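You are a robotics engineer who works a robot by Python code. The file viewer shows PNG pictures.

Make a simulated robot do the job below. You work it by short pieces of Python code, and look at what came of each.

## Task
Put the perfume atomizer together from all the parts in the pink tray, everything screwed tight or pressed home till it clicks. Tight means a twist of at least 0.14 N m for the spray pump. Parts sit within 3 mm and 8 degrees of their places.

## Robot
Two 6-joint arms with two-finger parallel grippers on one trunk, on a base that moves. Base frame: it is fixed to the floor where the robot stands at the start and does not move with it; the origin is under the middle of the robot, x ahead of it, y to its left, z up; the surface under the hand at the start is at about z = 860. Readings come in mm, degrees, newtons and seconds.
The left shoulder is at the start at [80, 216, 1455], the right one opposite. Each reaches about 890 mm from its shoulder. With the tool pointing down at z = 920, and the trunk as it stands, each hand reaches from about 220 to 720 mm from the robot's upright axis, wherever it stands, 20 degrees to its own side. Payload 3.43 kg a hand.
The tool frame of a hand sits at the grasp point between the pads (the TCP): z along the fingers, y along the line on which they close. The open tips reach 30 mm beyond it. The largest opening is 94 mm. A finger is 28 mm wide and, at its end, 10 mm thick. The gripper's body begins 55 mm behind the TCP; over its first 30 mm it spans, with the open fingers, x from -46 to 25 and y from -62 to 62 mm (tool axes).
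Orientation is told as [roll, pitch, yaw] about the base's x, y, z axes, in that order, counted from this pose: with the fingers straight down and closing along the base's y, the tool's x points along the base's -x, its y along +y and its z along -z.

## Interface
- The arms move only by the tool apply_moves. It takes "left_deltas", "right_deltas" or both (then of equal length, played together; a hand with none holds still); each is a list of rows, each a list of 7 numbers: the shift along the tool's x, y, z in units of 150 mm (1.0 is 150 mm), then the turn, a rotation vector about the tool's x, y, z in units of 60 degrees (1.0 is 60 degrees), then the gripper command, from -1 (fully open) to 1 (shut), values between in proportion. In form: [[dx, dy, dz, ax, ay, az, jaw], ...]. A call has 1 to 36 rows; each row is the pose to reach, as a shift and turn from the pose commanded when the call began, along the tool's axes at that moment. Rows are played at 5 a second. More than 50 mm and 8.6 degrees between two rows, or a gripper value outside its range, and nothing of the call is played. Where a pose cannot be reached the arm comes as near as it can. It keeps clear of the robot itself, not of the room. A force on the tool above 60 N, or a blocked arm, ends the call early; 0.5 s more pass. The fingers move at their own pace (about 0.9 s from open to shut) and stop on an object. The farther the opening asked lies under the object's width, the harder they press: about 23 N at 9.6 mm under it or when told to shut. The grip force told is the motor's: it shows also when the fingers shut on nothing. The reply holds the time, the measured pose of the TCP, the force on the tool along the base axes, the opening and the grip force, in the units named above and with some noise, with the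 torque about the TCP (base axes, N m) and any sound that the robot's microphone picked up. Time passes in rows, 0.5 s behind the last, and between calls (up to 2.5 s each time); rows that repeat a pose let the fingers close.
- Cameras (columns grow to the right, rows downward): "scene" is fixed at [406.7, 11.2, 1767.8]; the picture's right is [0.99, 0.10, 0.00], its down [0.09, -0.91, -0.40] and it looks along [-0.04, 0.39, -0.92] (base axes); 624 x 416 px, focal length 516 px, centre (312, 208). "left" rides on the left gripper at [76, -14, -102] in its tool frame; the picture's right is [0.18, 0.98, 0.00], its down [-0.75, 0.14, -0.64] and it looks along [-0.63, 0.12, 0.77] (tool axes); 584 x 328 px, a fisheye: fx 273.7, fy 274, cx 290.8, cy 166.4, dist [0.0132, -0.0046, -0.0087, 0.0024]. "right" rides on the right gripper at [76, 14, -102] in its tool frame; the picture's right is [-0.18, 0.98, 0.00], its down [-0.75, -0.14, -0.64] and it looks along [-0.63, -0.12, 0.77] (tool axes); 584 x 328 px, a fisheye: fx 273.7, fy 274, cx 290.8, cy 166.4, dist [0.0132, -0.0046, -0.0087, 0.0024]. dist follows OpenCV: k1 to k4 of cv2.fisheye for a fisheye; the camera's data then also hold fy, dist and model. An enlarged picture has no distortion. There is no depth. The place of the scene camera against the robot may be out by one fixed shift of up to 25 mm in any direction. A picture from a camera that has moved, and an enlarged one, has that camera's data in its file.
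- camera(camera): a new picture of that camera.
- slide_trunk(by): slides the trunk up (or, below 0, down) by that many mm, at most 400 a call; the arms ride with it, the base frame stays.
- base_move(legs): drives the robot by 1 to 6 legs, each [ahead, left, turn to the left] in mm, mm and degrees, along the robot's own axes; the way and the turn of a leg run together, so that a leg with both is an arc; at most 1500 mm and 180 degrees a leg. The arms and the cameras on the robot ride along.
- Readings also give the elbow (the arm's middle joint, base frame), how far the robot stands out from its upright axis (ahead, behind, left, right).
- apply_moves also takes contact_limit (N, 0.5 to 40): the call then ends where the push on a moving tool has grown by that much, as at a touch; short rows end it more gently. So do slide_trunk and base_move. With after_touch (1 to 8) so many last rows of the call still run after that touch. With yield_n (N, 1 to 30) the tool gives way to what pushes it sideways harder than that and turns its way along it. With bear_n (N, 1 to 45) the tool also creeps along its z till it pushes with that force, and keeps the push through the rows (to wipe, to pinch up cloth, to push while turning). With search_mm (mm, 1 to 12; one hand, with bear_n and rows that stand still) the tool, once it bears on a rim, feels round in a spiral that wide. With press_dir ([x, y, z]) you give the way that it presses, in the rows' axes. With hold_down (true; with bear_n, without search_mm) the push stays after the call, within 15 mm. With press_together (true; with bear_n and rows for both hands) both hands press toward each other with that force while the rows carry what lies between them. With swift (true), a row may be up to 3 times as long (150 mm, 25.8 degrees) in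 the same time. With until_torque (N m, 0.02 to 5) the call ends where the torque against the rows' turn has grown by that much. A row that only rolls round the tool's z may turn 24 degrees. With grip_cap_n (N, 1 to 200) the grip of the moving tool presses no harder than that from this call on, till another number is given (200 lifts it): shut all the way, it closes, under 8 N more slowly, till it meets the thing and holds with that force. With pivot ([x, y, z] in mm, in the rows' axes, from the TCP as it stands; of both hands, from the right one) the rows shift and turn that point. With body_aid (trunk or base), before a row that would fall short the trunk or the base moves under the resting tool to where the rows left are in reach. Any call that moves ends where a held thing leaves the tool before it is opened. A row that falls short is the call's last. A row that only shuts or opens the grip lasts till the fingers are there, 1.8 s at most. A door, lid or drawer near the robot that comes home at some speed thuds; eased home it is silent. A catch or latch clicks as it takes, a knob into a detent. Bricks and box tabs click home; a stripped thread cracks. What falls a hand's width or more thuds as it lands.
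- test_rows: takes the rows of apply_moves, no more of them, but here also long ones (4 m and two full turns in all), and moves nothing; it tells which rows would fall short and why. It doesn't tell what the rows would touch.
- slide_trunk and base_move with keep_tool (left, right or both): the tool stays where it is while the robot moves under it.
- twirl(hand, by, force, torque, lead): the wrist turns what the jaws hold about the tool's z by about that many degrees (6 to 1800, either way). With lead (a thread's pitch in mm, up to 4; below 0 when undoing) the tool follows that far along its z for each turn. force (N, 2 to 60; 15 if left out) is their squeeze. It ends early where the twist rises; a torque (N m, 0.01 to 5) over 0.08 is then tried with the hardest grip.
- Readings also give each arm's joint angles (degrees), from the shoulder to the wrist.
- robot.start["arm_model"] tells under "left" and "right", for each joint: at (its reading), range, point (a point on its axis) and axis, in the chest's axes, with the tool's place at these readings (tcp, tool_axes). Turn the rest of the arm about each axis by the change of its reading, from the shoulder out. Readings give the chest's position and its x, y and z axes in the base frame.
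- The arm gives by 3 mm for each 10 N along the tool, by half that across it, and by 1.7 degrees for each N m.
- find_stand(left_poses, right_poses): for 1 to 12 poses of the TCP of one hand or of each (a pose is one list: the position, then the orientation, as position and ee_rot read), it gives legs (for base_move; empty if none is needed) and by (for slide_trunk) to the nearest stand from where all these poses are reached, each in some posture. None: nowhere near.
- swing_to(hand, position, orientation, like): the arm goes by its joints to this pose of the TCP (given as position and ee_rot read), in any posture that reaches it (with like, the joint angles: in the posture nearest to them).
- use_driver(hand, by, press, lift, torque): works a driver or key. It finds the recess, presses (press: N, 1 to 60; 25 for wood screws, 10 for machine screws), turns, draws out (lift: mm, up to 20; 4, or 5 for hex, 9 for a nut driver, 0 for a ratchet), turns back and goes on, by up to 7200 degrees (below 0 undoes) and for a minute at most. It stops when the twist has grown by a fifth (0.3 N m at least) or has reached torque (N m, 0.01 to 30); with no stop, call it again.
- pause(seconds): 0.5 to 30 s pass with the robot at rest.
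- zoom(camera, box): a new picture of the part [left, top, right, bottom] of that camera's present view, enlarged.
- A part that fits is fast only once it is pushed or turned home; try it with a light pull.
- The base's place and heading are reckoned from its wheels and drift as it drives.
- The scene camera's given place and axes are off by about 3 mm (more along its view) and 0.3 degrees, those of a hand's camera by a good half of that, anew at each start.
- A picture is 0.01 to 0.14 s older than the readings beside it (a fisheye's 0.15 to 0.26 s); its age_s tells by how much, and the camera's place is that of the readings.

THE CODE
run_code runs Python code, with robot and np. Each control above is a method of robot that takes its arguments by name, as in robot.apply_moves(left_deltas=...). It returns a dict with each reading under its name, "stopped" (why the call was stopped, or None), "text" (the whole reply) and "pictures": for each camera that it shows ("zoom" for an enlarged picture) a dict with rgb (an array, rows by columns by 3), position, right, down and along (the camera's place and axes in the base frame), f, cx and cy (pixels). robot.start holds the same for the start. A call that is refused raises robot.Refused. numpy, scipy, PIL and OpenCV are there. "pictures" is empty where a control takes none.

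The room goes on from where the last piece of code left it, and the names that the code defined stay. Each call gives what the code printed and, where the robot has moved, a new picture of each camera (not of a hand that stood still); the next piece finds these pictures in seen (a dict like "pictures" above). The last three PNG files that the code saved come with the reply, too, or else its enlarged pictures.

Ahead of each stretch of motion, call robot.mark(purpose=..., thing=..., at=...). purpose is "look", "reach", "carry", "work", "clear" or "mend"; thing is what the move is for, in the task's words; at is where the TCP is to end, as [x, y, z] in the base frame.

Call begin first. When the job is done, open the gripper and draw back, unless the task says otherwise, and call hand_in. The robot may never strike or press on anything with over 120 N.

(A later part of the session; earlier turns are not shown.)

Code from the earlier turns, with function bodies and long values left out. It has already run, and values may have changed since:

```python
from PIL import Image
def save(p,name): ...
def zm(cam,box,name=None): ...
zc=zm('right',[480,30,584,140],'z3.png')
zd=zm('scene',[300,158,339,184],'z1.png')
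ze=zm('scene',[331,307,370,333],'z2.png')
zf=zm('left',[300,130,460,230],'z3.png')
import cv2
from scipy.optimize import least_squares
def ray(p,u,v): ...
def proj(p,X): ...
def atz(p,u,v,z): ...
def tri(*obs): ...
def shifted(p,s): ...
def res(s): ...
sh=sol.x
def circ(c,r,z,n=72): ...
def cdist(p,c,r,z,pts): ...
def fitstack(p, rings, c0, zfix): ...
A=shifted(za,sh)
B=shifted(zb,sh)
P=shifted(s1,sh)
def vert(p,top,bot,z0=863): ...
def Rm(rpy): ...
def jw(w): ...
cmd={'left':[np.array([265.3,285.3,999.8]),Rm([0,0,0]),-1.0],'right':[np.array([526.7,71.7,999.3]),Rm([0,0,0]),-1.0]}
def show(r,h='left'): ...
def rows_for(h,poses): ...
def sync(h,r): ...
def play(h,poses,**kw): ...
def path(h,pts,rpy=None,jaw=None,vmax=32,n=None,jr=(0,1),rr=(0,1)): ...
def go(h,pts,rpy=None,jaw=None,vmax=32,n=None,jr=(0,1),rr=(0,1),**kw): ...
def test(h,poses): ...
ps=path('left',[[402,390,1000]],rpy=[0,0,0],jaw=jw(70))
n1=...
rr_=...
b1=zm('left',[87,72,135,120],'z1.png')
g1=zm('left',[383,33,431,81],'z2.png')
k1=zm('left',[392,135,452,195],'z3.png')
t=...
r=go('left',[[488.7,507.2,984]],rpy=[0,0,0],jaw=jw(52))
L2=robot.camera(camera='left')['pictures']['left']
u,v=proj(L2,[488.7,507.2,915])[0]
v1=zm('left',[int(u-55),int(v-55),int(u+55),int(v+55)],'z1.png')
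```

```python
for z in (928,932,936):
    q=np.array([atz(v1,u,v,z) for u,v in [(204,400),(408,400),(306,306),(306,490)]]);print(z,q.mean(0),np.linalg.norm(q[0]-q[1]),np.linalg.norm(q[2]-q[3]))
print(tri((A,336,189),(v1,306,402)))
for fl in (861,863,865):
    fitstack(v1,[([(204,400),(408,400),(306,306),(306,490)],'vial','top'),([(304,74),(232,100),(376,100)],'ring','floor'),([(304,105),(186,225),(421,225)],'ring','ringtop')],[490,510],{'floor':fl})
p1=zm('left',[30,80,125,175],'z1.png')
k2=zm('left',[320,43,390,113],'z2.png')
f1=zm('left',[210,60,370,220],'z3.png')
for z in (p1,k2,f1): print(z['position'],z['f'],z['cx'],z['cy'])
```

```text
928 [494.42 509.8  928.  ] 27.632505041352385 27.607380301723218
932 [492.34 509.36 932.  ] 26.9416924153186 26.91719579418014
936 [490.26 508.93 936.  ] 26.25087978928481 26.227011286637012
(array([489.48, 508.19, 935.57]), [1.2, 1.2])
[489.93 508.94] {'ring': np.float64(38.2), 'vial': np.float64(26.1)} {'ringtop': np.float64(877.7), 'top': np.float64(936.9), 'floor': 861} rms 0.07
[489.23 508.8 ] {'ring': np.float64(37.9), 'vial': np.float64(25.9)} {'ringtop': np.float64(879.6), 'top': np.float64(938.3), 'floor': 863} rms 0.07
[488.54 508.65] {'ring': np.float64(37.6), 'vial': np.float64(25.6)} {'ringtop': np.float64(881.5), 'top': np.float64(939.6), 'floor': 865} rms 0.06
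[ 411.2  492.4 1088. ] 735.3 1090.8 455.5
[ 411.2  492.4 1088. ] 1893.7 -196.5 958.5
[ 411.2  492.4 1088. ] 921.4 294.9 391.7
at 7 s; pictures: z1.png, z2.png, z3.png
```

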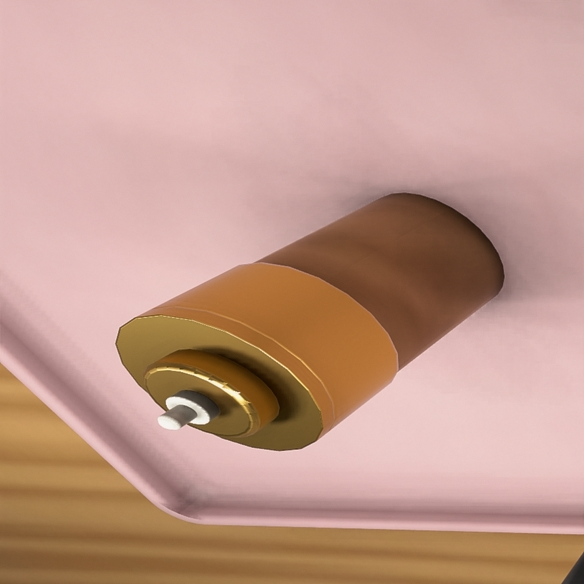

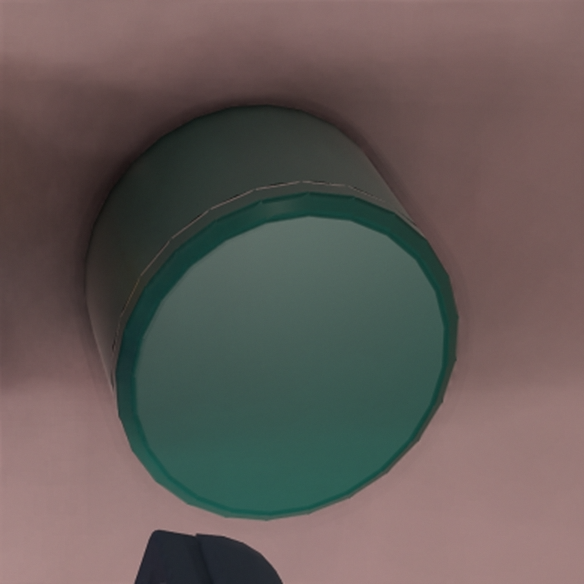

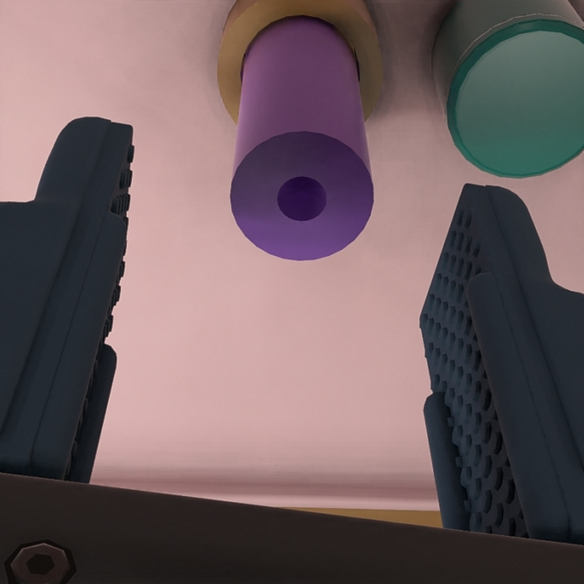

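```python
def tool_cam(p):
    q=dict(p); rt=np.array([0.1842,0.9829,0]); al=np.array([-0.631,0.1187,0.7666]); dn=np.cross(al,rt)
    q.update(position=np.array([76,-14,-102.]),right=rt,down=dn,along=al); return q
T1=tool_cam(f1); print(T1['down'])
for uv in [(466,184),(420,318),(133,125)]:
    print(uv,atz(T1,*uv,30),atz(T1,*uv,28))
    o,d=ray(T1,*uv); y=26 if uv[0]>300 else -26; print('   at y',o+d*(y-o[1])/d[1])
fitstack(p1,[([(118,330),(116,345),(140,316),(200,325),(262,353),(312,400),(323,430),(290,450),(248,445),(140,385)],'collar','top'),
 ([(257,263),(310,275),(365,307),(395,345)],'collar','bot'),([(403,193),(450,205),(490,240),(503,275)],'stand','floor'),
 ([(147,375),(170,364),(210,372),(245,400),(256,425),(235,437)],'step','steptop'),([(185,349),(230,358),(265,385),(279,412)],'step','top'),
 ([(166,402),(180,397),(200,405),(209,418),(198,424)],'base','basetop'),([(158,419),(166,416),(180,424),(173,429)],'stem','stemtop')],[545,303],{'floor':863})
print(tri((B,332,150),(p1,169,422)),tri((zc,441,518),(p1,169,422)))
fitstack(k2,[([(308,216),(136,390),(270,514),(443,330),(190,275),(400,245)],'top','top'),([(305,193),(118,390),(458,320)],'cap','sh'),([(260,105),(150,145),(87,270),(340,130)],'cap','floor')],[480,555],{'floor':863})
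fitstack(b1,[([(238,308),(270,281),(320,293),(360,345),(340,383),(290,374),(252,343)],'b','top'),([(335,241),(380,256),(415,305)],'b','floor')],[455,210],{'floor':863})
```

```text
[-0.75  0.14 -0.64]
(466, 184) [14.16 25.02 30.  ] [15.1  24.43 28.  ]
   at y [12.61 26.   33.32]
(420, 318) [-12.07  24.87  30.  ] [-10.73  24.28  28.  ]
   at y [-14.63  26.    33.84]
(133, 125) [ 14.29 -27.15  30.  ] [ 15.23 -26.95  28.  ]
   at y [ 19.68 -26.    18.46]
[549.13 305.36] {'base': np.float64(8.0), 'collar': np.float64(39.0), 'stand': np.float64(36.8), 'stem': np.float64(4.0), 'step': np.float64(21.5)} {'basetop': np.float64(949.7), 'bot': np.float64(913.6), 'stemtop': np.float64(954.3), 'steptop': np.float64(946.0), 'top': np.float64(940.6), 'floor': 863} rms 0.36
(array([547.64, 306.02, 954.71]), [0.9, 0.9]) (array([546.98, 309.8 , 958.21]), [1.4, 1.4])
[480.9  558.21] {'cap': np.float64(35.6), 'top': np.float64(32.1)} {'sh': np.float64(893.1), 'top': np.float64(895.2), 'floor': 863} rms 0.14
[457.11 206.48] {'b': np.float64(14.5)} {'top': np.float64(876.1), 'floor': 863} rms 0.15
at 7 s; pictures: none, as the robot has not moved
```

```python
cmd['left'][0]=cmd['left'][0]+np.array([-1.0,-1.2,1.0])
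def hold(h,jaw,n=1):
    return [(cmd[h][0].copy(),cmd[h][1],jaw)]*n
ps=path('left',[[489.3,508.8,970],[489.3,508.8,953.5]],jaw=jw(38),vmax=14)
ps+= [(ps[-1][0],ps[-1][1],1.0)]
r=play('left',ps)
G1=robot.camera(camera='left')['pictures']['left']
f2=zm('left',[220,50,360,190],'z1.png')
```

```text
t 8.4 stopped None | pos [489.5, 510.5, 955.4] rot [0.1, 0.2, -0.1] F [-0.6, 0.2, -0.1] T [0.01, 0.01, 0.03] w 24.8 g 23.1
  > left joints allow a turn about the tool's z of: [130.0, -200.0]
at 8 s; pictures: scene, left, z1.png
```

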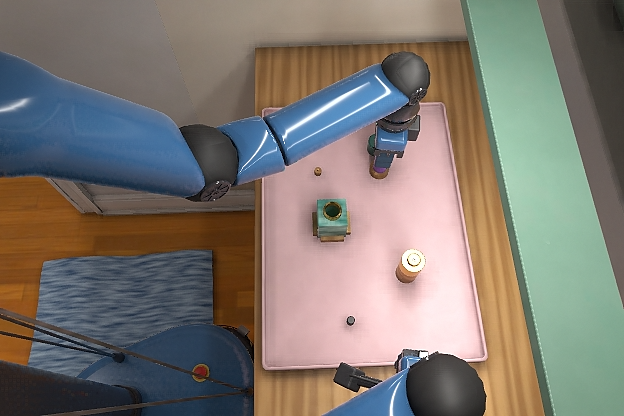

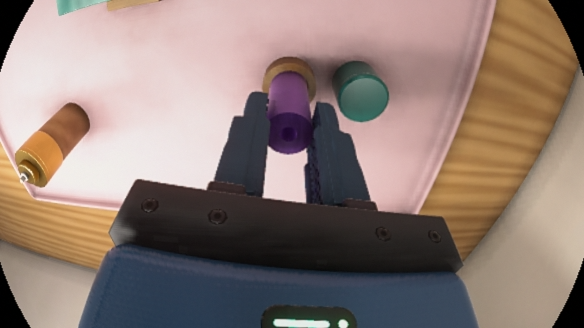

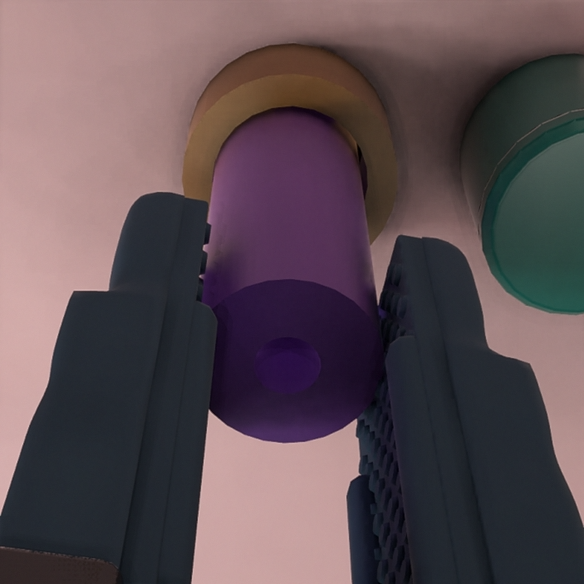

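```python
robot.mark(purpose='carry',thing='purple vial into the bottle',at=[406.5,386.8,962])
ps=path('left',[[489.3,508.8,985],[484,501,1015],[455,458,1032],[406.6,386.6,1031]],vmax=30)
t=test('left',ps); print(t)
if t.startswith('every'):
    r=play('left',ps)
    f3=zm('left',[230,35,360,165],'z1.png'); print(f3['position'])
    s4=zm('scene',[290,170,380,245],'z2.png')
```

```text
every row is in reach
t 11.0 stopped None | pos [406.3, 387.7, 1030.7] rot [0.1, 0.2, -0.1] F [0.5, 0.1, 0.1] T [-0.02, -0.02, -0.01] w 24.8 g 22.8
  > left joints allow a turn about the tool's z of: [140.0, -200.0]
[ 330.1  374.5 1135.4]
at 11 s; pictures: scene, left, z1.png, z2.png
```

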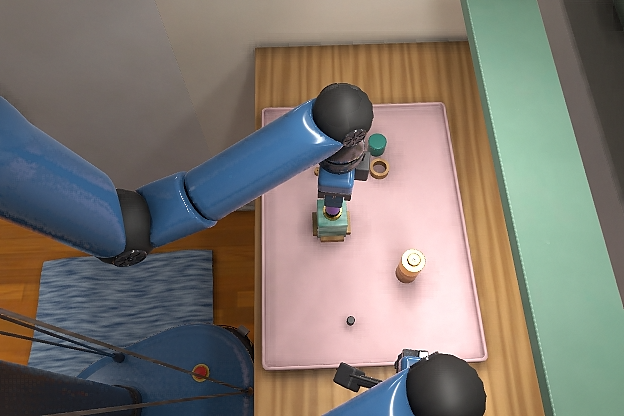

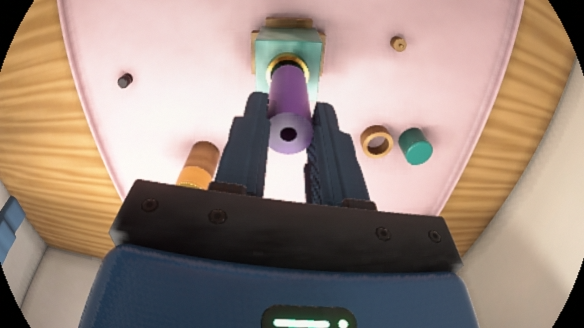

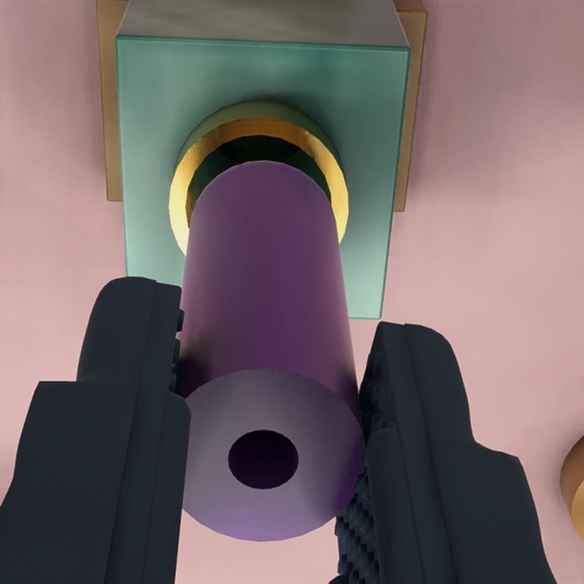

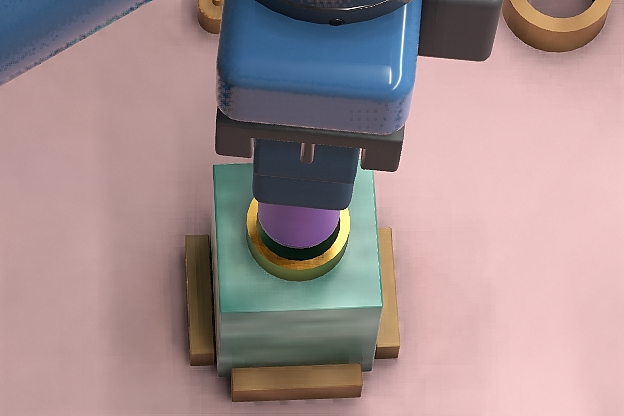

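```python
f4=zm('left',[260,50,316,106],'z1.png')
s5=zm('scene',[315,198,351,222],'z2.png')
def mask_edge(p,fn):
    im=np.asarray(p['rgb']).astype(float); m=fn(im[...,0],im[...,1],im[...,2]).astype(np.uint8)
    m=cv2.morphologyEx(m,cv2.MORPH_OPEN,np.ones((3,3),np.uint8))
    cs,_=cv2.findContours(m,cv2.RETR_EXTERNAL,cv2.CHAIN_APPROX_NONE)
    return max(cs,key=cv2.contourArea)[:,0,:].astype(float)
pur=lambda r,g,b:(b>g*1.25+4)&(r>g*1.15+3)
e=mask_edge(f4,pur); print(e[::40].astype(int).tolist())
e2=mask_edge(s5,pur); print(e2[::20].astype(int).tolist())
```

```text
[[302, 191], [262, 196], [222, 213], [186, 244], [184, 272], [187, 307], [186, 340], [185, 366], [186, 387], [181, 408], [184, 428], [182, 444], [186, 457], [190, 482], [196, 498], [211, 523], [203, 546], [198, 580], [235, 583], [275, 583], [315, 583], [355, 583], [395, 583], [435, 583], [437, 553], [438, 522], [443, 490], [442, 457], [434, 428], [430, 394], [430, 361], [426, 324], [428, 289], [416, 252], [379, 216], [339, 197]]
[[191, 155], [193, 169], [198, 185], [193, 199], [201, 219], [214, 239], [233, 257], [253, 269], [273, 276], [293, 280], [313, 281], [333, 279], [353, 273], [373, 263], [393, 247], [408, 227], [418, 207], [421, 187], [413, 174], [393, 173], [373, 171], [353, 169], [333, 167], [313, 165], [293, 164], [273, 162], [253, 160], [233, 158], [213, 156], [193, 155]]
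at 11 s; pictures: z1.png, z2.png
```

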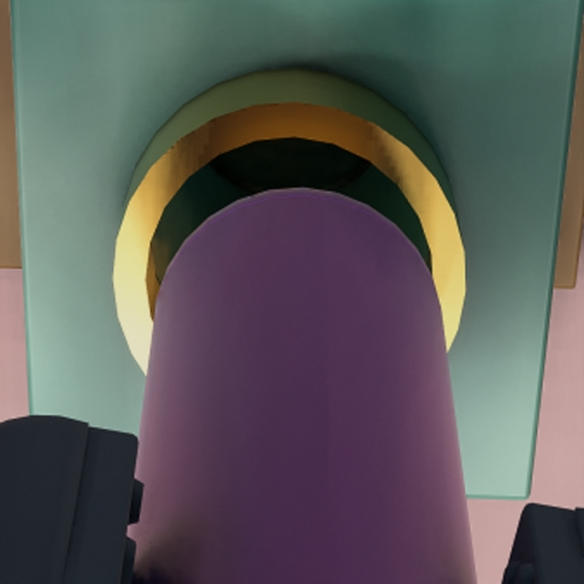

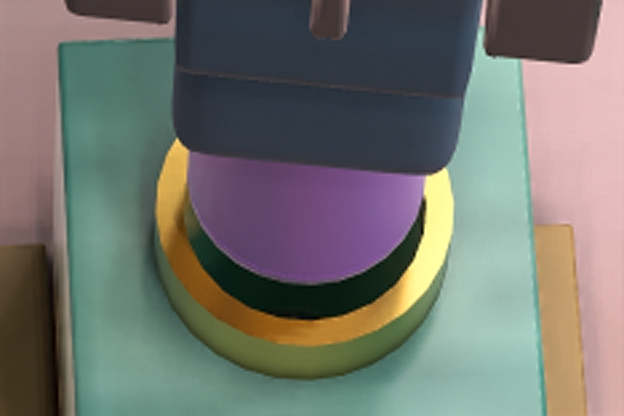

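```python
def cfit(p,pts,z,r=None):
    Q=np.array([atz(p,u,v,z)[:2] for u,v in pts])
    if r is None:
        s=least_squares(lambda x:np.hypot(*(Q-x[:2]).T)-x[2],np.r_[Q.mean(0),12]); return s.x,np.sqrt(np.mean(s.fun**2))
    c0=cfit(p,pts,z)[0][:2]
    s=least_squares(lambda x:np.hypot(*(Q-x).T)-r,c0); return np.r_[s.x,r],np.sqrt(np.mean(s.fun**2))
S5=shifted(s5,sh)
nh=[(113,280),(119,232),(142,180),(185,133),(250,106),(297,102),(345,110),(390,130),(432,172),(457,220),(466,270),(462,315),(119,322),(135,358)]
ns=[(156,205),(160,175),(165,255),(185,290),(215,320),(260,339),(305,345),(350,338),(390,318),(425,288),(446,250),(454,210),(448,175)]
vh=[(302,187),(262,193),(222,211),(186,242),(167,272),(339,193),(379,212),(416,249),(431,274)]
vs=[(190,190),(200,220),(214,242),(233,259),(253,271),(273,278),(313,283),(353,275),(373,265),(393,249),(409,229),(421,200)]
a=cfit(f4,nh,932);b=cfit(S5,ns,932);print('neck',a,b)
for z in (936,938,940,942,944):
    c=cfit(f4,vh,z);d=cfit(S5,vs,z); print(z,'hand',c[0][:2]-a[0][:2],c[0][2].round(2),'scene',d[0][:2]-b[0][:2],d[0][2].round(2))
for z in (1010,1012,1014): print(z,cfit(f3,[(258,369),(265,541),(365,455),(200,390),(330,388),(200,514),(330,516)],z))
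```

```text
neck (array([406.9 , 386.67,  16.69]), np.float64(0.06807698086186001)) (array([406.64, 385.87,  16.1 ]), np.float64(0.1394421834867238))
936 hand [2.85 1.41] 13.41 scene [-0.08  2.13] 12.69
938 hand [2.05 1.28] 13.27 scene [-0.07  1.26] 12.66
940 hand [1.25 1.14] 13.14 scene [-0.07  0.39] 12.63
942 hand [0.45 1.  ] 13.0 scene [-0.07 -0.48] 12.6
944 hand [-0.35  0.87] 12.87 scene [-0.07 -1.35] 12.57
1010 (array([410.42, 388.84,  13.32]), np.float64(0.27866644414007513))
1012 (array([409.13, 388.61,  13.11]), np.float64(0.27422200324470886))
1014 (array([407.85, 388.38,  12.9 ]), np.float64(0.2697775623493262))
at 11 s; pictures: none, as the robot has not moved
```

```python
ps=path('left',[[406.6,385.6,1026],[406.6,385.6,1015],[406.5,385.4,964.5]],n=16)
r=play('left',ps,contact_limit=5)
f5=zm('left',[220,50,360,190],'z1.png')
```

```text
t 15.0 stopped stopped in row 16 (left hand): the force on the tool changed by as much as was asked; the commanded pose now lies on the row's line, as far along as the tool got | pos [405.4, 385.4, 968.2] rot [0.1, 0.2, -0.1] F [-0.8, 0.9, -0.2] T [-0.03, -0.01, -0.04] w 24.8 g 23.0
  > left joints allow a turn about the tool's z of: [140.0, -200.0]
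  > stopped in row 16 (left hand): the force on the tool changed by as much as was asked; the commanded pose now lies on the row's line, as far along as the tool got
at 15 s; pictures: scene, left, z1.png
```

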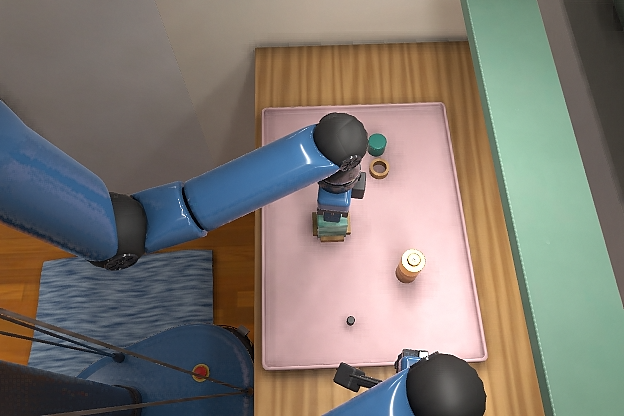

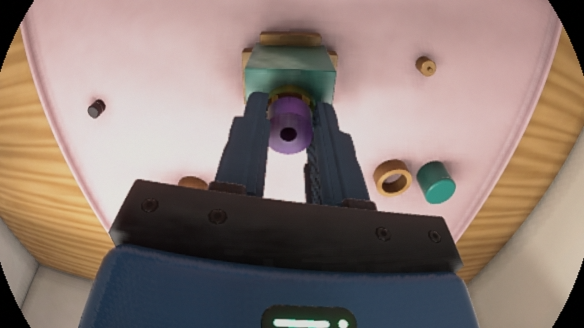

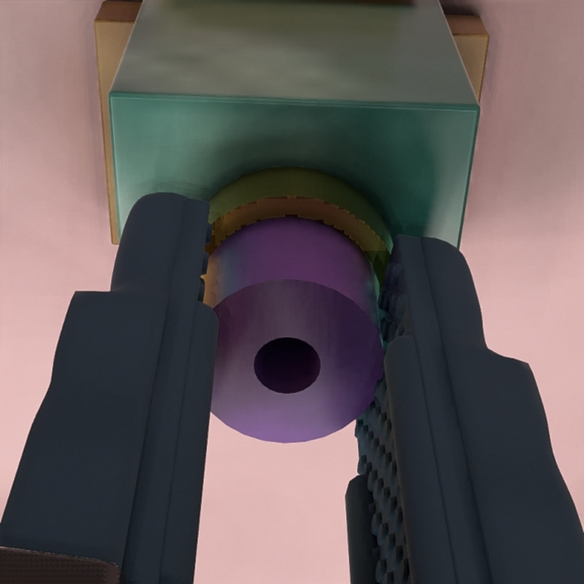

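```python
robot.mark(purpose='work',thing='press the purple vial home in the bottle',at=[406,385.5,963])
r=play('left',hold('left',1.0,8),bear_n=14)
print(r['text'])
f6=zm('left',[220,50,360,190],'z1.png')
```

```text
t 16.8 stopped None | pos [405.4, 385.4, 968.2] rot [0.0, -0.2, -0.1] F [-2.0, -0.7, 13.6] T [-0.15, 0.03, -0.04] w 24.8 g 23.6
  > left joints allow a turn about the tool's z of: [140.0, -200.0]
time: 16.8
left_position: [405.4, 385.4, 968.2]
left_ee_rot: [0.0, -0.2, -0.1]
left_contact_force: [-2.0, -0.7, 13.6]
left_mean force: [-1.47, 0.44, 12.29]
left_wrist_torque: [-0.15, 0.03, -0.04]
left_width: 24.8
left_grip_force: 23.6
left_joint angles: [27.7, 2.2, 0.0, 99.3, 0.0, -101.6, -27.8]
left_elbow: [126.7, 238.3, 1144.3]
right_position: [524.6, 71.4, 1052.5]
right_ee_rot: [0.0, 0.0, 0.0]
right_contact_force: [0.1, -0.3, -0.8]
right_mean force: [-0.02, -0.05, -0.03]
right_wrist_torque: [0.0, -0.03, -0.01]
right_width: 94.4
right_grip_force: 0.0
right_joint angles: [-32.8, 30.2, 0.0, 74.6, 0.0, -104.8, 32.8]
right_elbow: [263.0, -102.6, 1211.2]
left joints allow a turn about the tool's z of: [140.0, -200.0]
trunk travel left (down, up): [-838.0, 2.0]
robot x, y, heading: [1.7, 3.2, -0.1]
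stands out: [578.0, 332.0, 438.0, 314.0]
chest position: [-2.5, -1.6, 1506.5]
chest axes: [[1.0, 0.0, 0.0012], [0.0, 1.0, 0.0009], [-0.0012, -0.0009, 1.0]]
at 17 s; pictures: scene, z1.png
```

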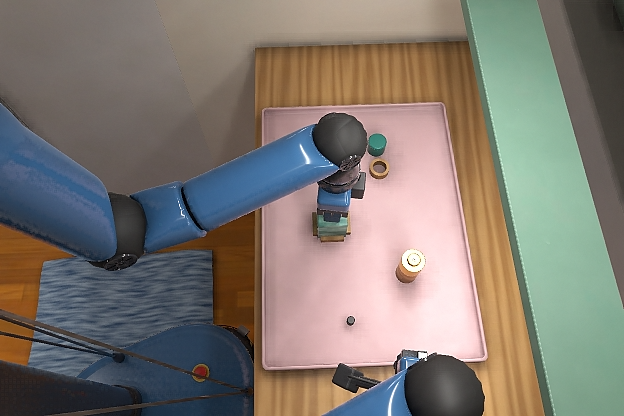

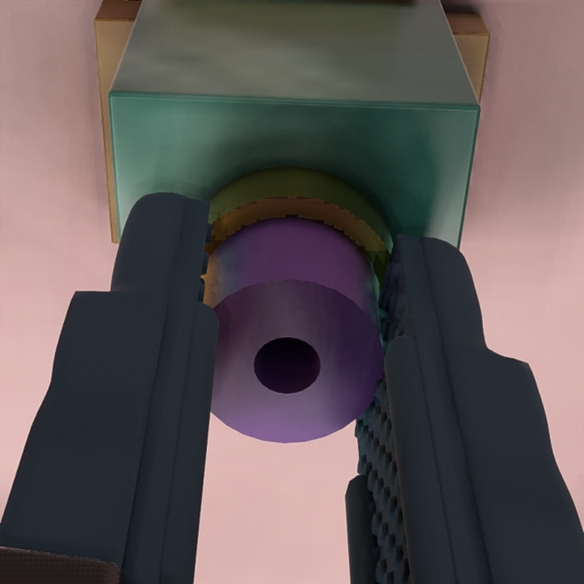

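```python
def refine(p,u,v): return u,v
obs=[(n1,(114,154),(495,169)),(f3,(117,36),(410,47)),(f6,(110,93),(479,106))]
for z in (918,922,926,930):
    print(z,[ (np.linalg.norm(atz(p,*a,z)-atz(p,*b,z)).round(2), ((atz(p,*a,z)+atz(p,*b,z))/2)[:2]) for p,a,b in obs])
print(f6['position'],f5['position'])
f7=zm('left',[255,78,325,148],'z1.png')
s6=zm('scene',[312,200,354,228],'z2.png')
im=np.asarray(f7['rgb']).astype(float); Image.fromarray((255*(im/255)**0.55).astype(np.uint8)).resize((1168,1168),Image.LANCZOS).save('z1.png')
```

```text
918 [(np.float64(53.37), array([382.5 , 382.82])), (np.float64(52.91), array([381.73, 382.96])), (np.float64(53.83), array([382.84, 381.89]))]
922 [(np.float64(52.22), array([381.25, 382.67])), (np.float64(51.94), array([380.78, 382.8 ])), (np.float64(52.43), array([381.43, 381.62]))]
926 [(np.float64(51.08), array([380.  , 382.52])), (np.float64(50.96), array([379.83, 382.65])), (np.float64(51.03), array([380.03, 381.35]))]
930 [(np.float64(49.93), array([378.75, 382.37])), (np.float64(49.99), array([378.88, 382.49])), (np.float64(49.63), array([378.62, 381.09]))]
[ 328.8  371.6 1071.7] [ 330.3  373.3 1071.7]
at 17 s; pictures: z2.png, z1.png
```

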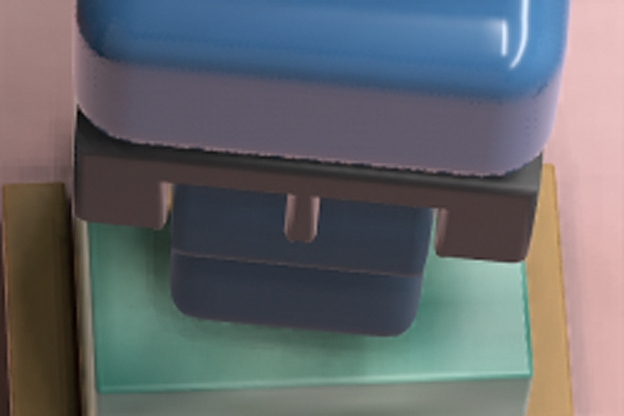

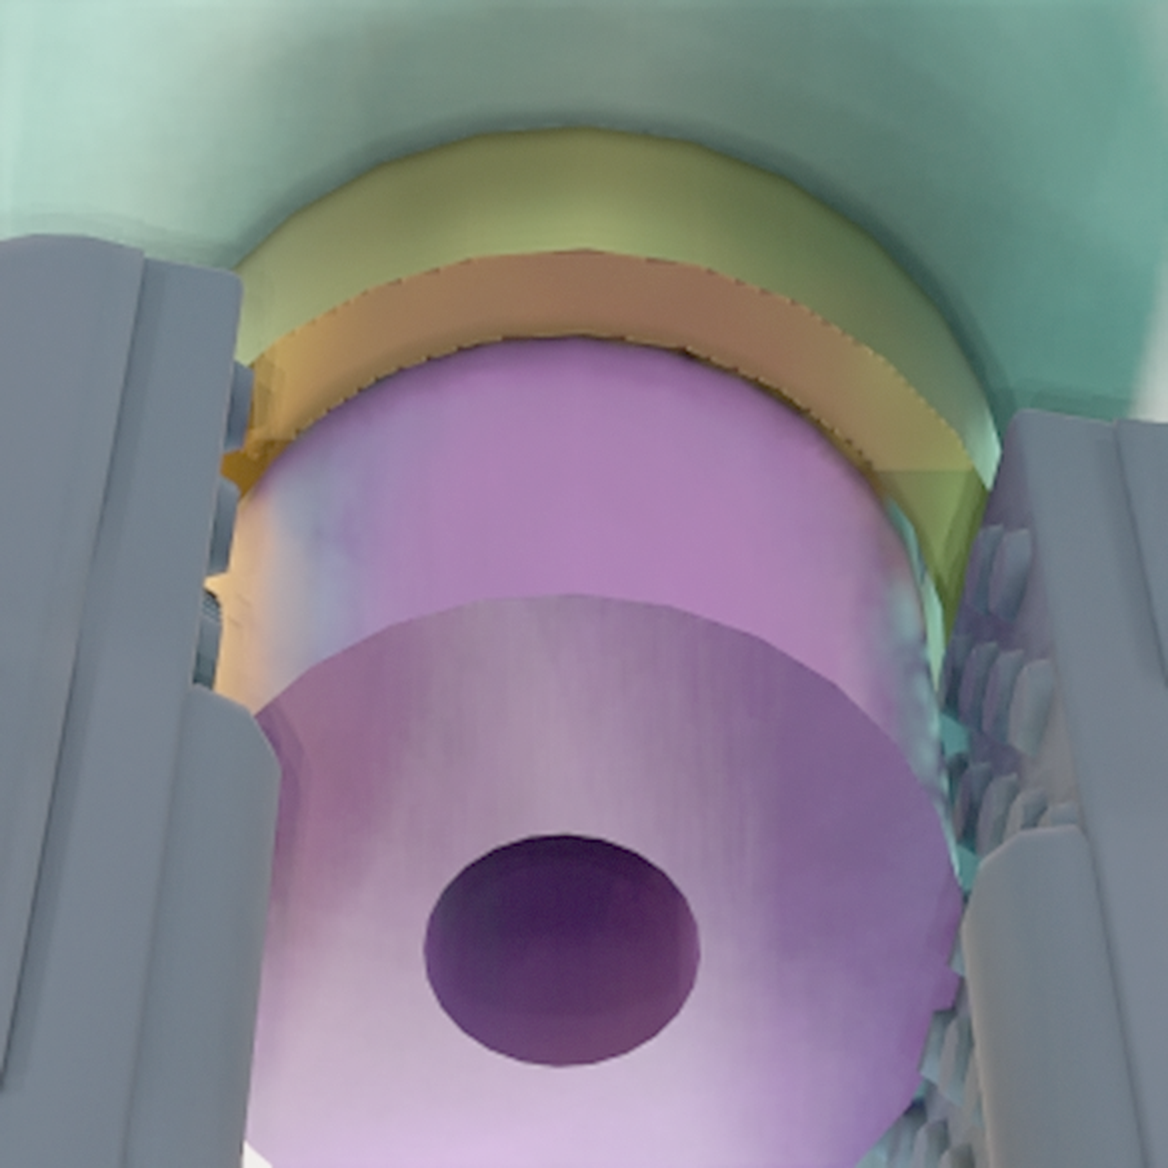

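```python
robot.mark(purpose='clear',thing='purple vial',at=[406,385.5,995])
p=cmd['left'][0].copy(); R=cmd['left'][1]
ps=[(p+[0,0,0.7],R,jw(36)),(p+[0,0,1],R,jw(40)),(p+[0,0,1.5],R,jw(44)),(p+[0,0,5],R,jw(50)),(p+[0,0,13],R,jw(56)),(p+[0,0,22],R,jw(62)),(p+[0,0,27],R,jw(66))]
r=play('left',ps)
f8=zm('left',[240,45,340,145],'z1.png');print(f8['position'])
s7=zm('scene',[305,190,365,245],'z2.png')
```

```text
t 20.1 stopped None | pos [406.4, 386.4, 989.8] rot [0.1, 0.1, 0.0] F [0.7, 0.4, -0.6] T [-0.02, 0.0, -0.03] w 65.6 g 0.0
  > left joints allow a turn about the tool's z of: [140.0, -200.0]
[ 330.1  373.  1094.1]
at 20 s; pictures: scene, left, z1.png, z2.png
```

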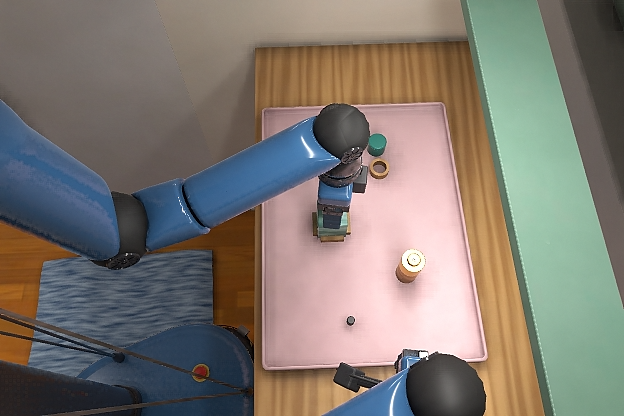

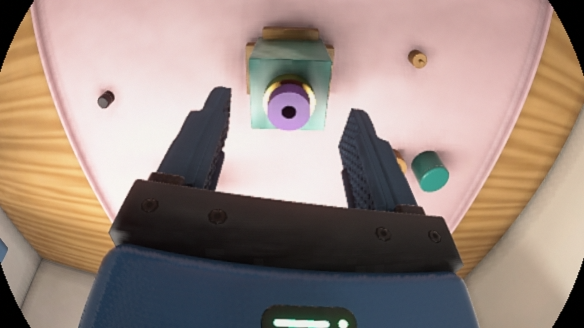

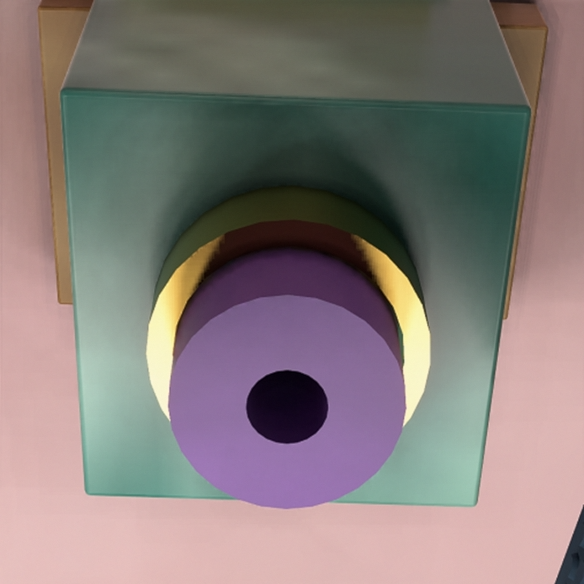

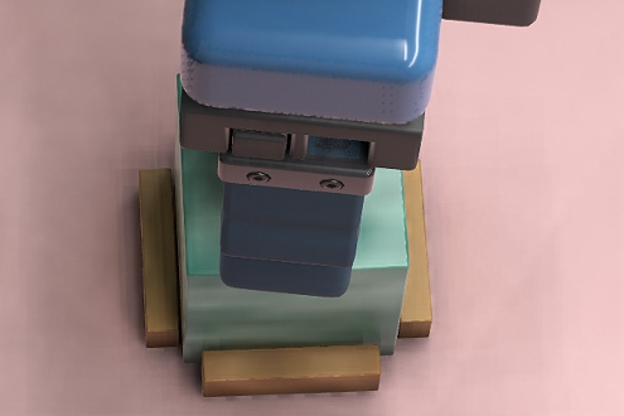

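```python
sync('left',r); cmd['left'][1]=Rm([0.1,0.05,-0.08])
nk=[(147,355),(155,305),(183,262),(225,233),(290,220),(350,233),(395,264),(422,305),(430,358),(425,395),(152,395)]
vt=[(169,400),(180,352),(222,310),(288,295),(355,313),(395,355),(406,402),(390,455),(350,492),(287,508),(222,490),(183,452)]
for z in (935,937,939): print('neck',z,cfit(f8,nk,z))
for z in (944,946,948,950): print('vial',z,cfit(f8,vt,z))
for z in (948,950,952,954): print('vial held',z,cfit(f6,[(283,280),(286,443),(384,360),(222,303),(352,303),(225,420),(345,422)],z))
for z in (937,939,941): print('vial in ring',z,cfit(v1,[(204,400),(408,400),(306,306),(306,490)],z))
print('ring floor view'); 
```

```text
neck 935 (array([408.68, 386.78,  17.  ]), np.float64(0.10566219378726144))
neck 937 (array([407.69, 386.61,  16.79]), np.float64(0.10433394496530285))
neck 939 (array([406.7 , 386.44,  16.58]), np.float64(0.10300569614334472))
vial 944 (array([409.96, 386.9 ,  13.65]), np.float64(0.06620574259460554))
vial 946 (array([408.9 , 386.72,  13.47]), np.float64(0.06532358746343547))
vial 948 (array([407.84, 386.53,  13.29]), np.float64(0.06444143233226197))
vial 950 (array([406.77, 386.35,  13.11]), np.float64(0.06355927720108931))
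vial held 948 (array([408.97, 385.52,  13.3 ]), np.float64(0.23711665167136597))
vial held 950 (array([407.67, 385.3 ,  13.08]), np.float64(0.23328291437675502))
vial held 952 (array([406.38, 385.07,  12.87]), np.float64(0.22944917708215437))
vial held 954 (array([405.08, 384.85,  12.65]), np.float64(0.22561543978756626))
vial in ring 937 (array([489.92, 508.85,  13.04]), np.float64(0.008502996226679346))
vial in ring 939 (array([488.87, 508.63,  12.86]), np.float64(0.008390373760082795))
vial in ring 941 (array([487.83, 508.41,  12.69]), np.float64(0.008277751293512619))
ring floor view
at 20 s; pictures: none, as the robot has not moved
```

```python
f9=zm('left',[240,45,340,145],'z1.png');print(f9['position'],f9['along'],f8['along'],f9['age_s'])
print(np.abs(np.asarray(f9['rgb'],float)-np.asarray(f8['rgb'],float)).mean())
for z in (924,927,930,933):
    q=np.array([atz(f8,*a,z) for a in [(62,89),(531,106),(477,507),(85,494)]]); print(z,np.linalg.norm(q-np.roll(q,1,0),axis=1),q.mean(0))
    q=np.array([atz(n1,*a,z) for a in [(114,154),(495,169),(458,498),(135,487)]]); print('  n1',np.linalg.norm(q-np.roll(q,1,0),axis=1),q.mean(0))
def side(p,top,bot,ztop):
    a=atz(p,*top,ztop); o,d=ray(p,*bot); t=((a[:2]-o[:2])@d[:2])/(d[:2]@d[:2]); return ztop-(o+t*d)[2]
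print('held: vial over rim',side(f7,(283,297),(288,168),951),'neck h',side(f7,(291,125),(295,63),937))
print('free: vial over rim',side(f8,(288,295),(289,247),948),'neck h',side(f8,(290,220),(292,186),937))
```

```text
[ 330.1  373.  1094.1] [ 0.63  0.12 -0.77] [ 0.63  0.12 -0.77] 0.252
4.137334240320261
924 [53.16 53.06 53.37 53.49] [408.47 386.74 924.  ]
  n1 [51.69 51.65 51.76 52.13] [406.22 386.34 924.  ]
927 [52.23 52.12 52.43 52.55] [407.09 386.5  927.  ]
  n1 [50.83 50.79 50.9  51.27] [404.85 386.16 927.  ]
930 [51.29 51.19 51.49 51.6 ] [405.7  386.25 930.  ]
  n1 [49.97 49.93 50.04 50.4 ] [403.49 385.99 930.  ]
933 [50.35 50.25 50.54 50.66] [404.32 386.01 933.  ]
  n1 [49.11 49.07 49.18 49.53] [402.12 385.81 933.  ]
held: vial over rim 18.01162685692384 neck h 9.967483384563707
free: vial over rim 12.70823875166775 neck h 10.175528756530525
at 20 s; pictures: z1.png
```

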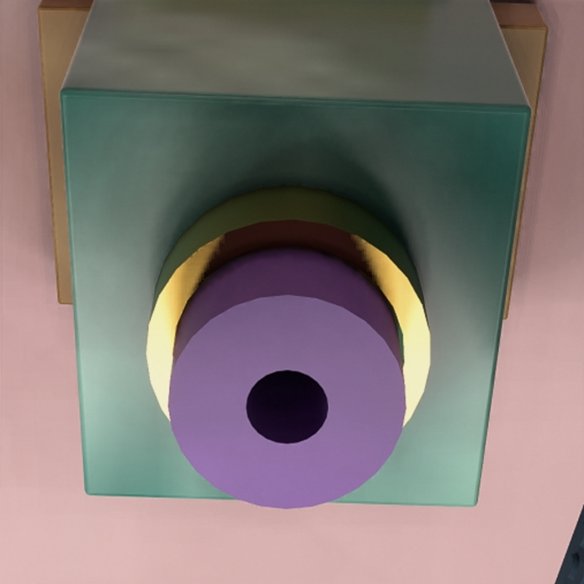

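```python
r=robot.pause(seconds=0.5); show(r); print(r['chest position'])
f10=zm('left',[240,45,340,145],'z1.png');print(f10['position'],f10['along'],f10['age_s'])
```

```text
t 20.6 stopped None | pos [406.6, 386.5, 989.7] rot [0.1, 0.1, 0.0] F [0.1, -0.4, -0.8] T [0.04, 0.0, 0.0] w 65.6 g 0.0
[0.5, 0.4, 1505.5]
[ 330.3  373.1 1094. ] [ 0.63  0.12 -0.77] 0.226
at 21 s; pictures: scene, z1.png
```

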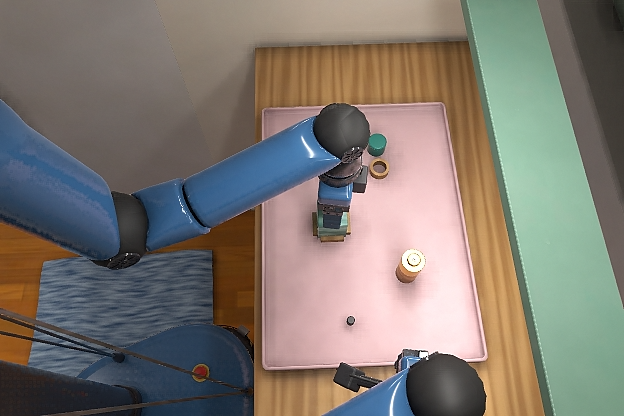

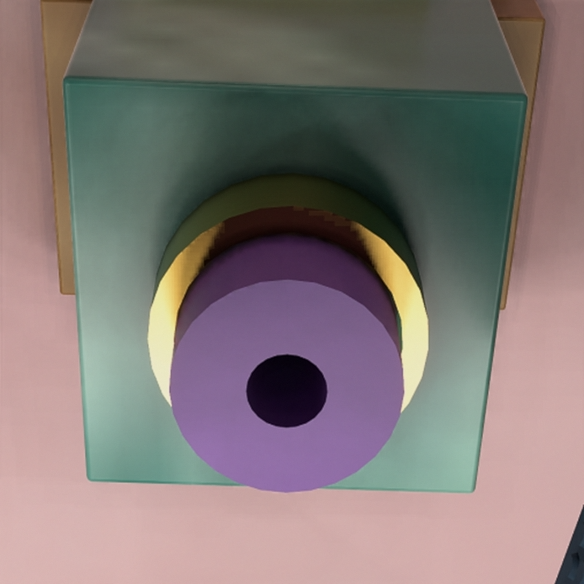

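```python
for z in (921,924,927,930):
    q=np.array([atz(f10,*a,z) for a in [(64,78),(527,94),(474,493),(86,480)]]); print(z,np.linalg.norm(q-np.roll(q,1,0),axis=1),q.mean(0))
nk=[(148,340),(156,292),(184,249),(225,220),(290,207),(350,220),(394,251),(420,292),(428,345),(424,380),(153,380)]
vt=[(170,386),(181,338),(222,296),(288,280),(354,298),(394,340),(404,388),(389,440),(350,476),(287,492),(222,474),(184,437)]
for z in (933,935,937): print('neck',z,cfit(f10,nk,z))
for z in (944,946,948,950): print('vial',z,cfit(f10,vt,z))
print('hole',cfit(f10,[(247,390),(327,390),(287,354),(287,427)],947))
print('free: vial over rim',side(f10,(288,280),(289,234),947),'neck h',side(f10,(290,207),(292,174),936))
b2=zm('left',[82,75,130,123],'z1.png')
fitstack
```

```text
921 [53.03 53.01 53.33 53.46] [408.23 386.58 921.  ]
924 [52.11 52.09 52.41 52.53] [406.88 386.35 924.  ]
927 [51.19 51.17 51.48 51.6 ] [405.53 386.12 927.  ]
930 [50.27 50.25 50.56 50.68] [404.18 385.88 930.  ]
neck 933 (array([408.  , 386.65,  16.91]), np.float64(0.10745420426505038))
neck 935 (array([407.03, 386.48,  16.7 ]), np.float64(0.10611936942945704))
neck 937 (array([406.07, 386.32,  16.49]), np.float64(0.104784534593867))
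vial 944 (array([408.15, 386.6 ,  13.38]), np.float64(0.057366083330024145))
vial 946 (array([407.11, 386.42,  13.21]), np.float64(0.05660120221895272))
vial 948 (array([406.07, 386.24,  13.03]), np.float64(0.0558363211078783))
vial 950 (array([405.04, 386.06,  12.85]), np.float64(0.05507143999682173))
hole (array([406.6 , 386.31,   4.48]), np.float64(0.01992488830186172))
free: vial over rim 12.389875065680371 neck h 10.05648280722744
at 21 s; pictures: z1.png
```

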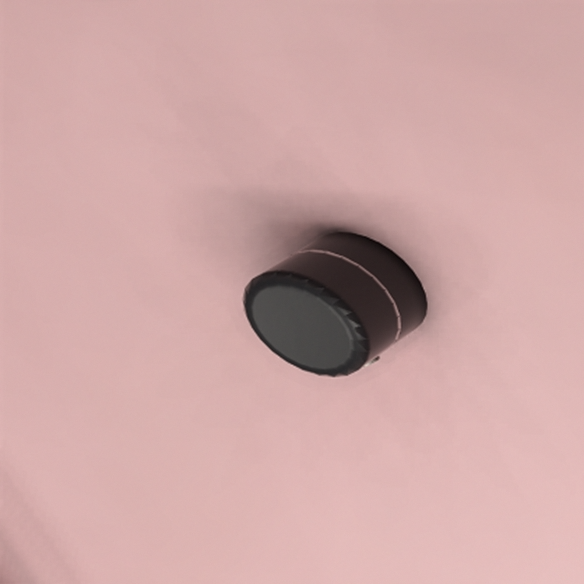

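```python
sync('left',r); cmd['left'][1]=Rm([0.1,0.05,-0.05])
robot.mark(purpose='work',thing='press the purple vial home in the bottle',at=[406.3,386.5,978])
p=cmd['left'][0].copy(); R=cmd['left'][1]
ps=[(np.array([406.3,386.5,z]),R,jw(w)) for z,w in [(989,48),(987.5,28),(985.5,10),(983.5,6),(982,6)]]
r=play('left',ps)
r=play('left',hold('left',jw(6),12),bear_n=22)
print(r['left_mean force'])
f11=zm('left',[230,50,350,170],'z1.png')
```

```text
t 22.1 stopped None | pos [405.7, 385.2, 981.5] rot [0.0, 0.2, 0.0] F [0.7, -0.5, -0.2] T [0.0, 0.0, 0.0] w 5.7 g 0.1
  > left joints allow a turn about the tool's z of: [140.0, -200.0]
t 24.6 stopped None | pos [406.7, 386.2, 980.4] rot [0.2, -0.2, -0.1] F [-1.6, 0.6, 22.3] T [-0.12, 0.21, 0.03] w 5.7 g 0.0
  > left joints allow a turn about the tool's z of: [140.0, -200.0]
[-0.47, 0.3, 19.73]
at 25 s; pictures: scene, left, z1.png
```

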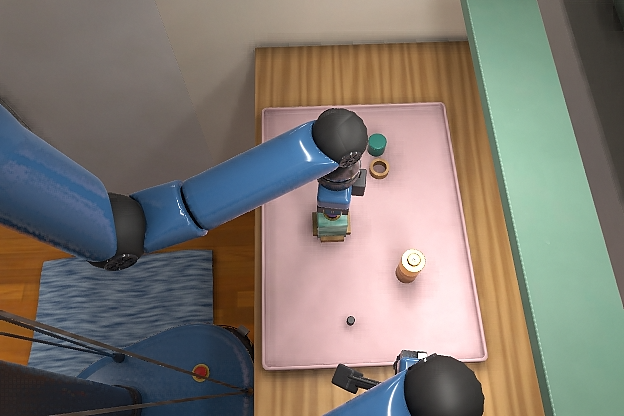

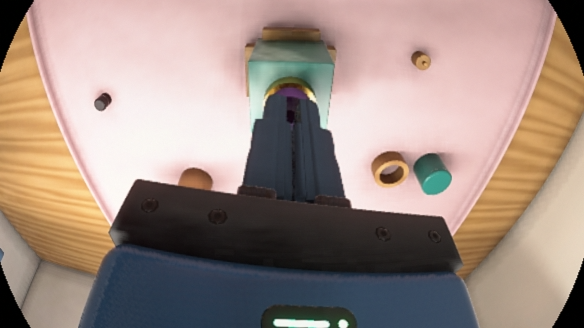

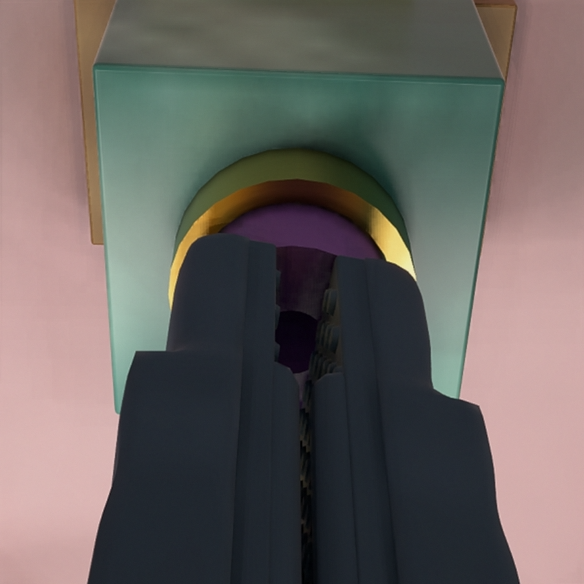

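```python
cmd['left'][1]=Rm([0.1,0.05,-0.05])
robot.mark(purpose='reach',thing='spray pump',at=[548,306,949])
ps=path('left',[[410,384.5,1000],[470,350,1010],[548,306,1000]],rpy=[0,0,0],jaw=jw(62),jr=(0.2,0.9),vmax=28)
t=test('left',ps); print(t)
r=play('left',ps)
r=robot.pause(seconds=0.5); show(r)
L3=robot.camera(camera='left')['pictures']['left']
u,v=proj(L3,[548,306,935])[0]
p2=zm('left',[int(u-55),int(v-55),int(u+55),int(v+55)],'z1.png');print(p2['position'])
s8=zm('scene',[310,190,358,240],'z2.png')
```

```text
every row is in reach
t 27.1 stopped None | pos [547.9, 305.4, 991.0] rot [0.3, 0.2, -0.1] F [-0.7, -0.8, 0.7] T [-0.02, 0.0, -0.03] w 62.2 g 0.0
  > left joints allow a turn about the tool's z of: [160.0, -180.0]
t 27.6 stopped None | pos [548.2, 305.2, 990.9] rot [0.2, 0.2, -0.1] F [-0.2, 0.3, 0.5] T [0.0, 0.0, -0.01] w 62.2 g 0.0
[ 472.1  291.9 1093.5]
at 28 s; pictures: scene, left, z1.png, z2.png
```

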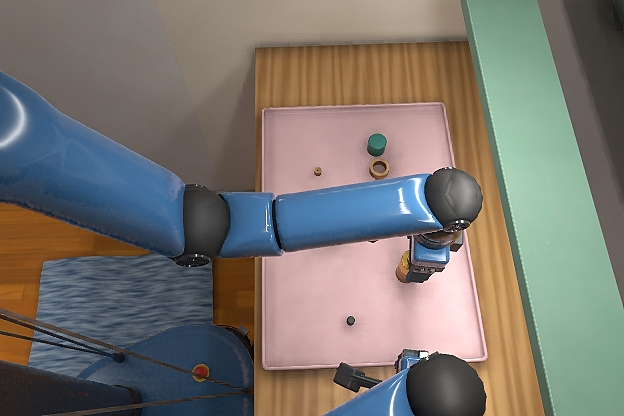

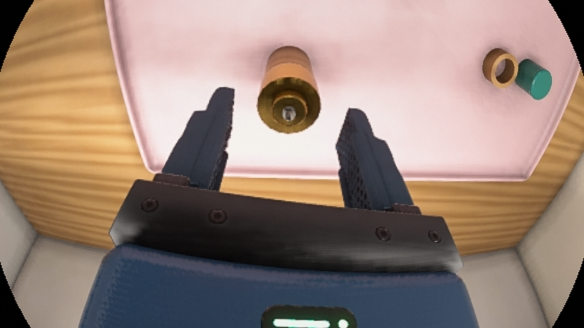

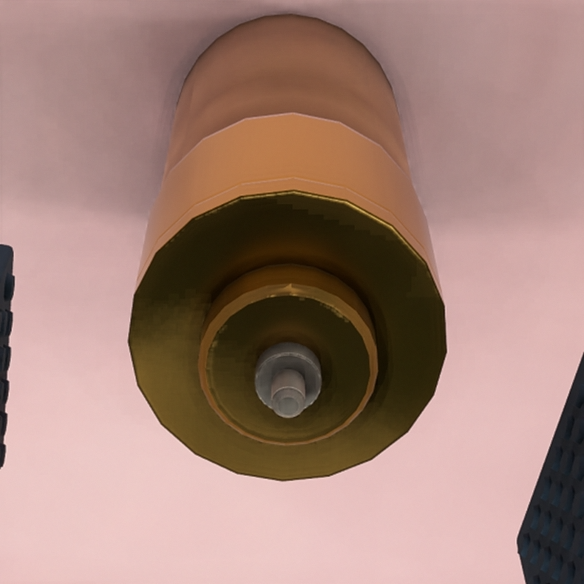

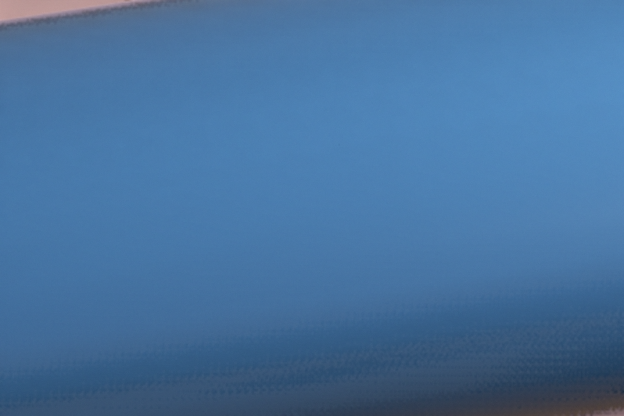

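```python
cmd['left'][0]=np.array([548.1,305.4,991.0]); cmd['left'][1]=Rm([0.2,0.15,-0.1])
for fl in (862,864,866):
  fitstack(p2,[([(129,342),(134,290),(160,245),(200,212),(291,191),(385,218),(424,262),(447,345),(425,410),(375,458),(284,480),(195,455),(150,405)],'collar','top'),
 ([(293,113),(246,118),(338,122),(203,140),(380,147)],'collar','bot'),([(288,14),(220,35),(360,38),(185,80),(392,88)],'stand','floor'),
 ([(200,365),(377,365),(289,284),(288,444),(228,305),(352,308)],'step','steptop'),([(290,264),(240,277),(342,280)],'step','top'),
 ([(255,382),(321,382),(288,352)],'base','basetop'),([(271,401),(305,401),(288,418),(288,386)],'stem','stemtop')],[545,303],{'floor':fl})
print(tri((p2,288,402),(p1,169,422)),tri((p2,288,402),(B,332,150)),tri((p2,288,402),(zc,441,518)))
```

```text
[550.12 305.76] {'base': np.float64(8.0), 'collar': np.float64(40.3), 'stand': np.float64(38.3), 'stem': np.float64(4.2), 'step': np.float64(21.9)} {'basetop': np.float64(949.5), 'bot': np.float64(913.8), 'stemtop': np.float64(954.4), 'steptop': np.float64(945.8), 'top': np.float64(940.2), 'floor': 862} rms 0.13
[549.45 305.64] {'base': np.float64(7.9), 'collar': np.float64(40.0), 'stand': np.float64(38.0), 'stem': np.float64(4.1), 'step': np.float64(21.7)} {'basetop': np.float64(950.7), 'bot': np.float64(915.3), 'stemtop': np.float64(955.6), 'steptop': np.float64(947.1), 'top': np.float64(941.6), 'floor': 864} rms 0.13
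[548.77 305.52] {'base': np.float64(7.9), 'collar': np.float64(39.6), 'stand': np.float64(37.7), 'stem': np.float64(4.1), 'step': np.float64(21.5)} {'basetop': np.float64(952.0), 'bot': np.float64(916.9), 'stemtop': np.float64(956.8), 'steptop': np.float64(948.4), 'top': np.float64(942.9), 'floor': 866} rms 0.13
(array([549.43, 305.64, 954.58]), [0.5, 0.5]) (array([546.41, 304.56, 959.89]), [0.8, 0.8]) (array([545.81, 305.03, 962.17]), [0.1, 0.1])
at 28 s; pictures: none, as the robot has not moved
```

```python
ps=path('left',[[549,306.3,975],[549,306.3,951.5]],rpy=[0,0,0],jaw=jw(50),vmax=14)
ps+= [(ps[-1][0],ps[-1][1],1.0)]
r=play('left',ps)
p3=zm('left',[215,40,365,190],'z1.png');print(p3['position'])
```

```text
t 30.0 stopped None | pos [547.4, 307.9, 950.0] rot [-0.3, 0.1, 0.2] F [-1.2, 0.4, 0.9] T [0.01, -0.01, -0.01] w 38.9 g 22.5
  > left joints allow a turn about the tool's z of: [160.0, -180.0]
[ 471.5  292.7 1054.1]
at 30 s; pictures: scene, left, z1.png
```

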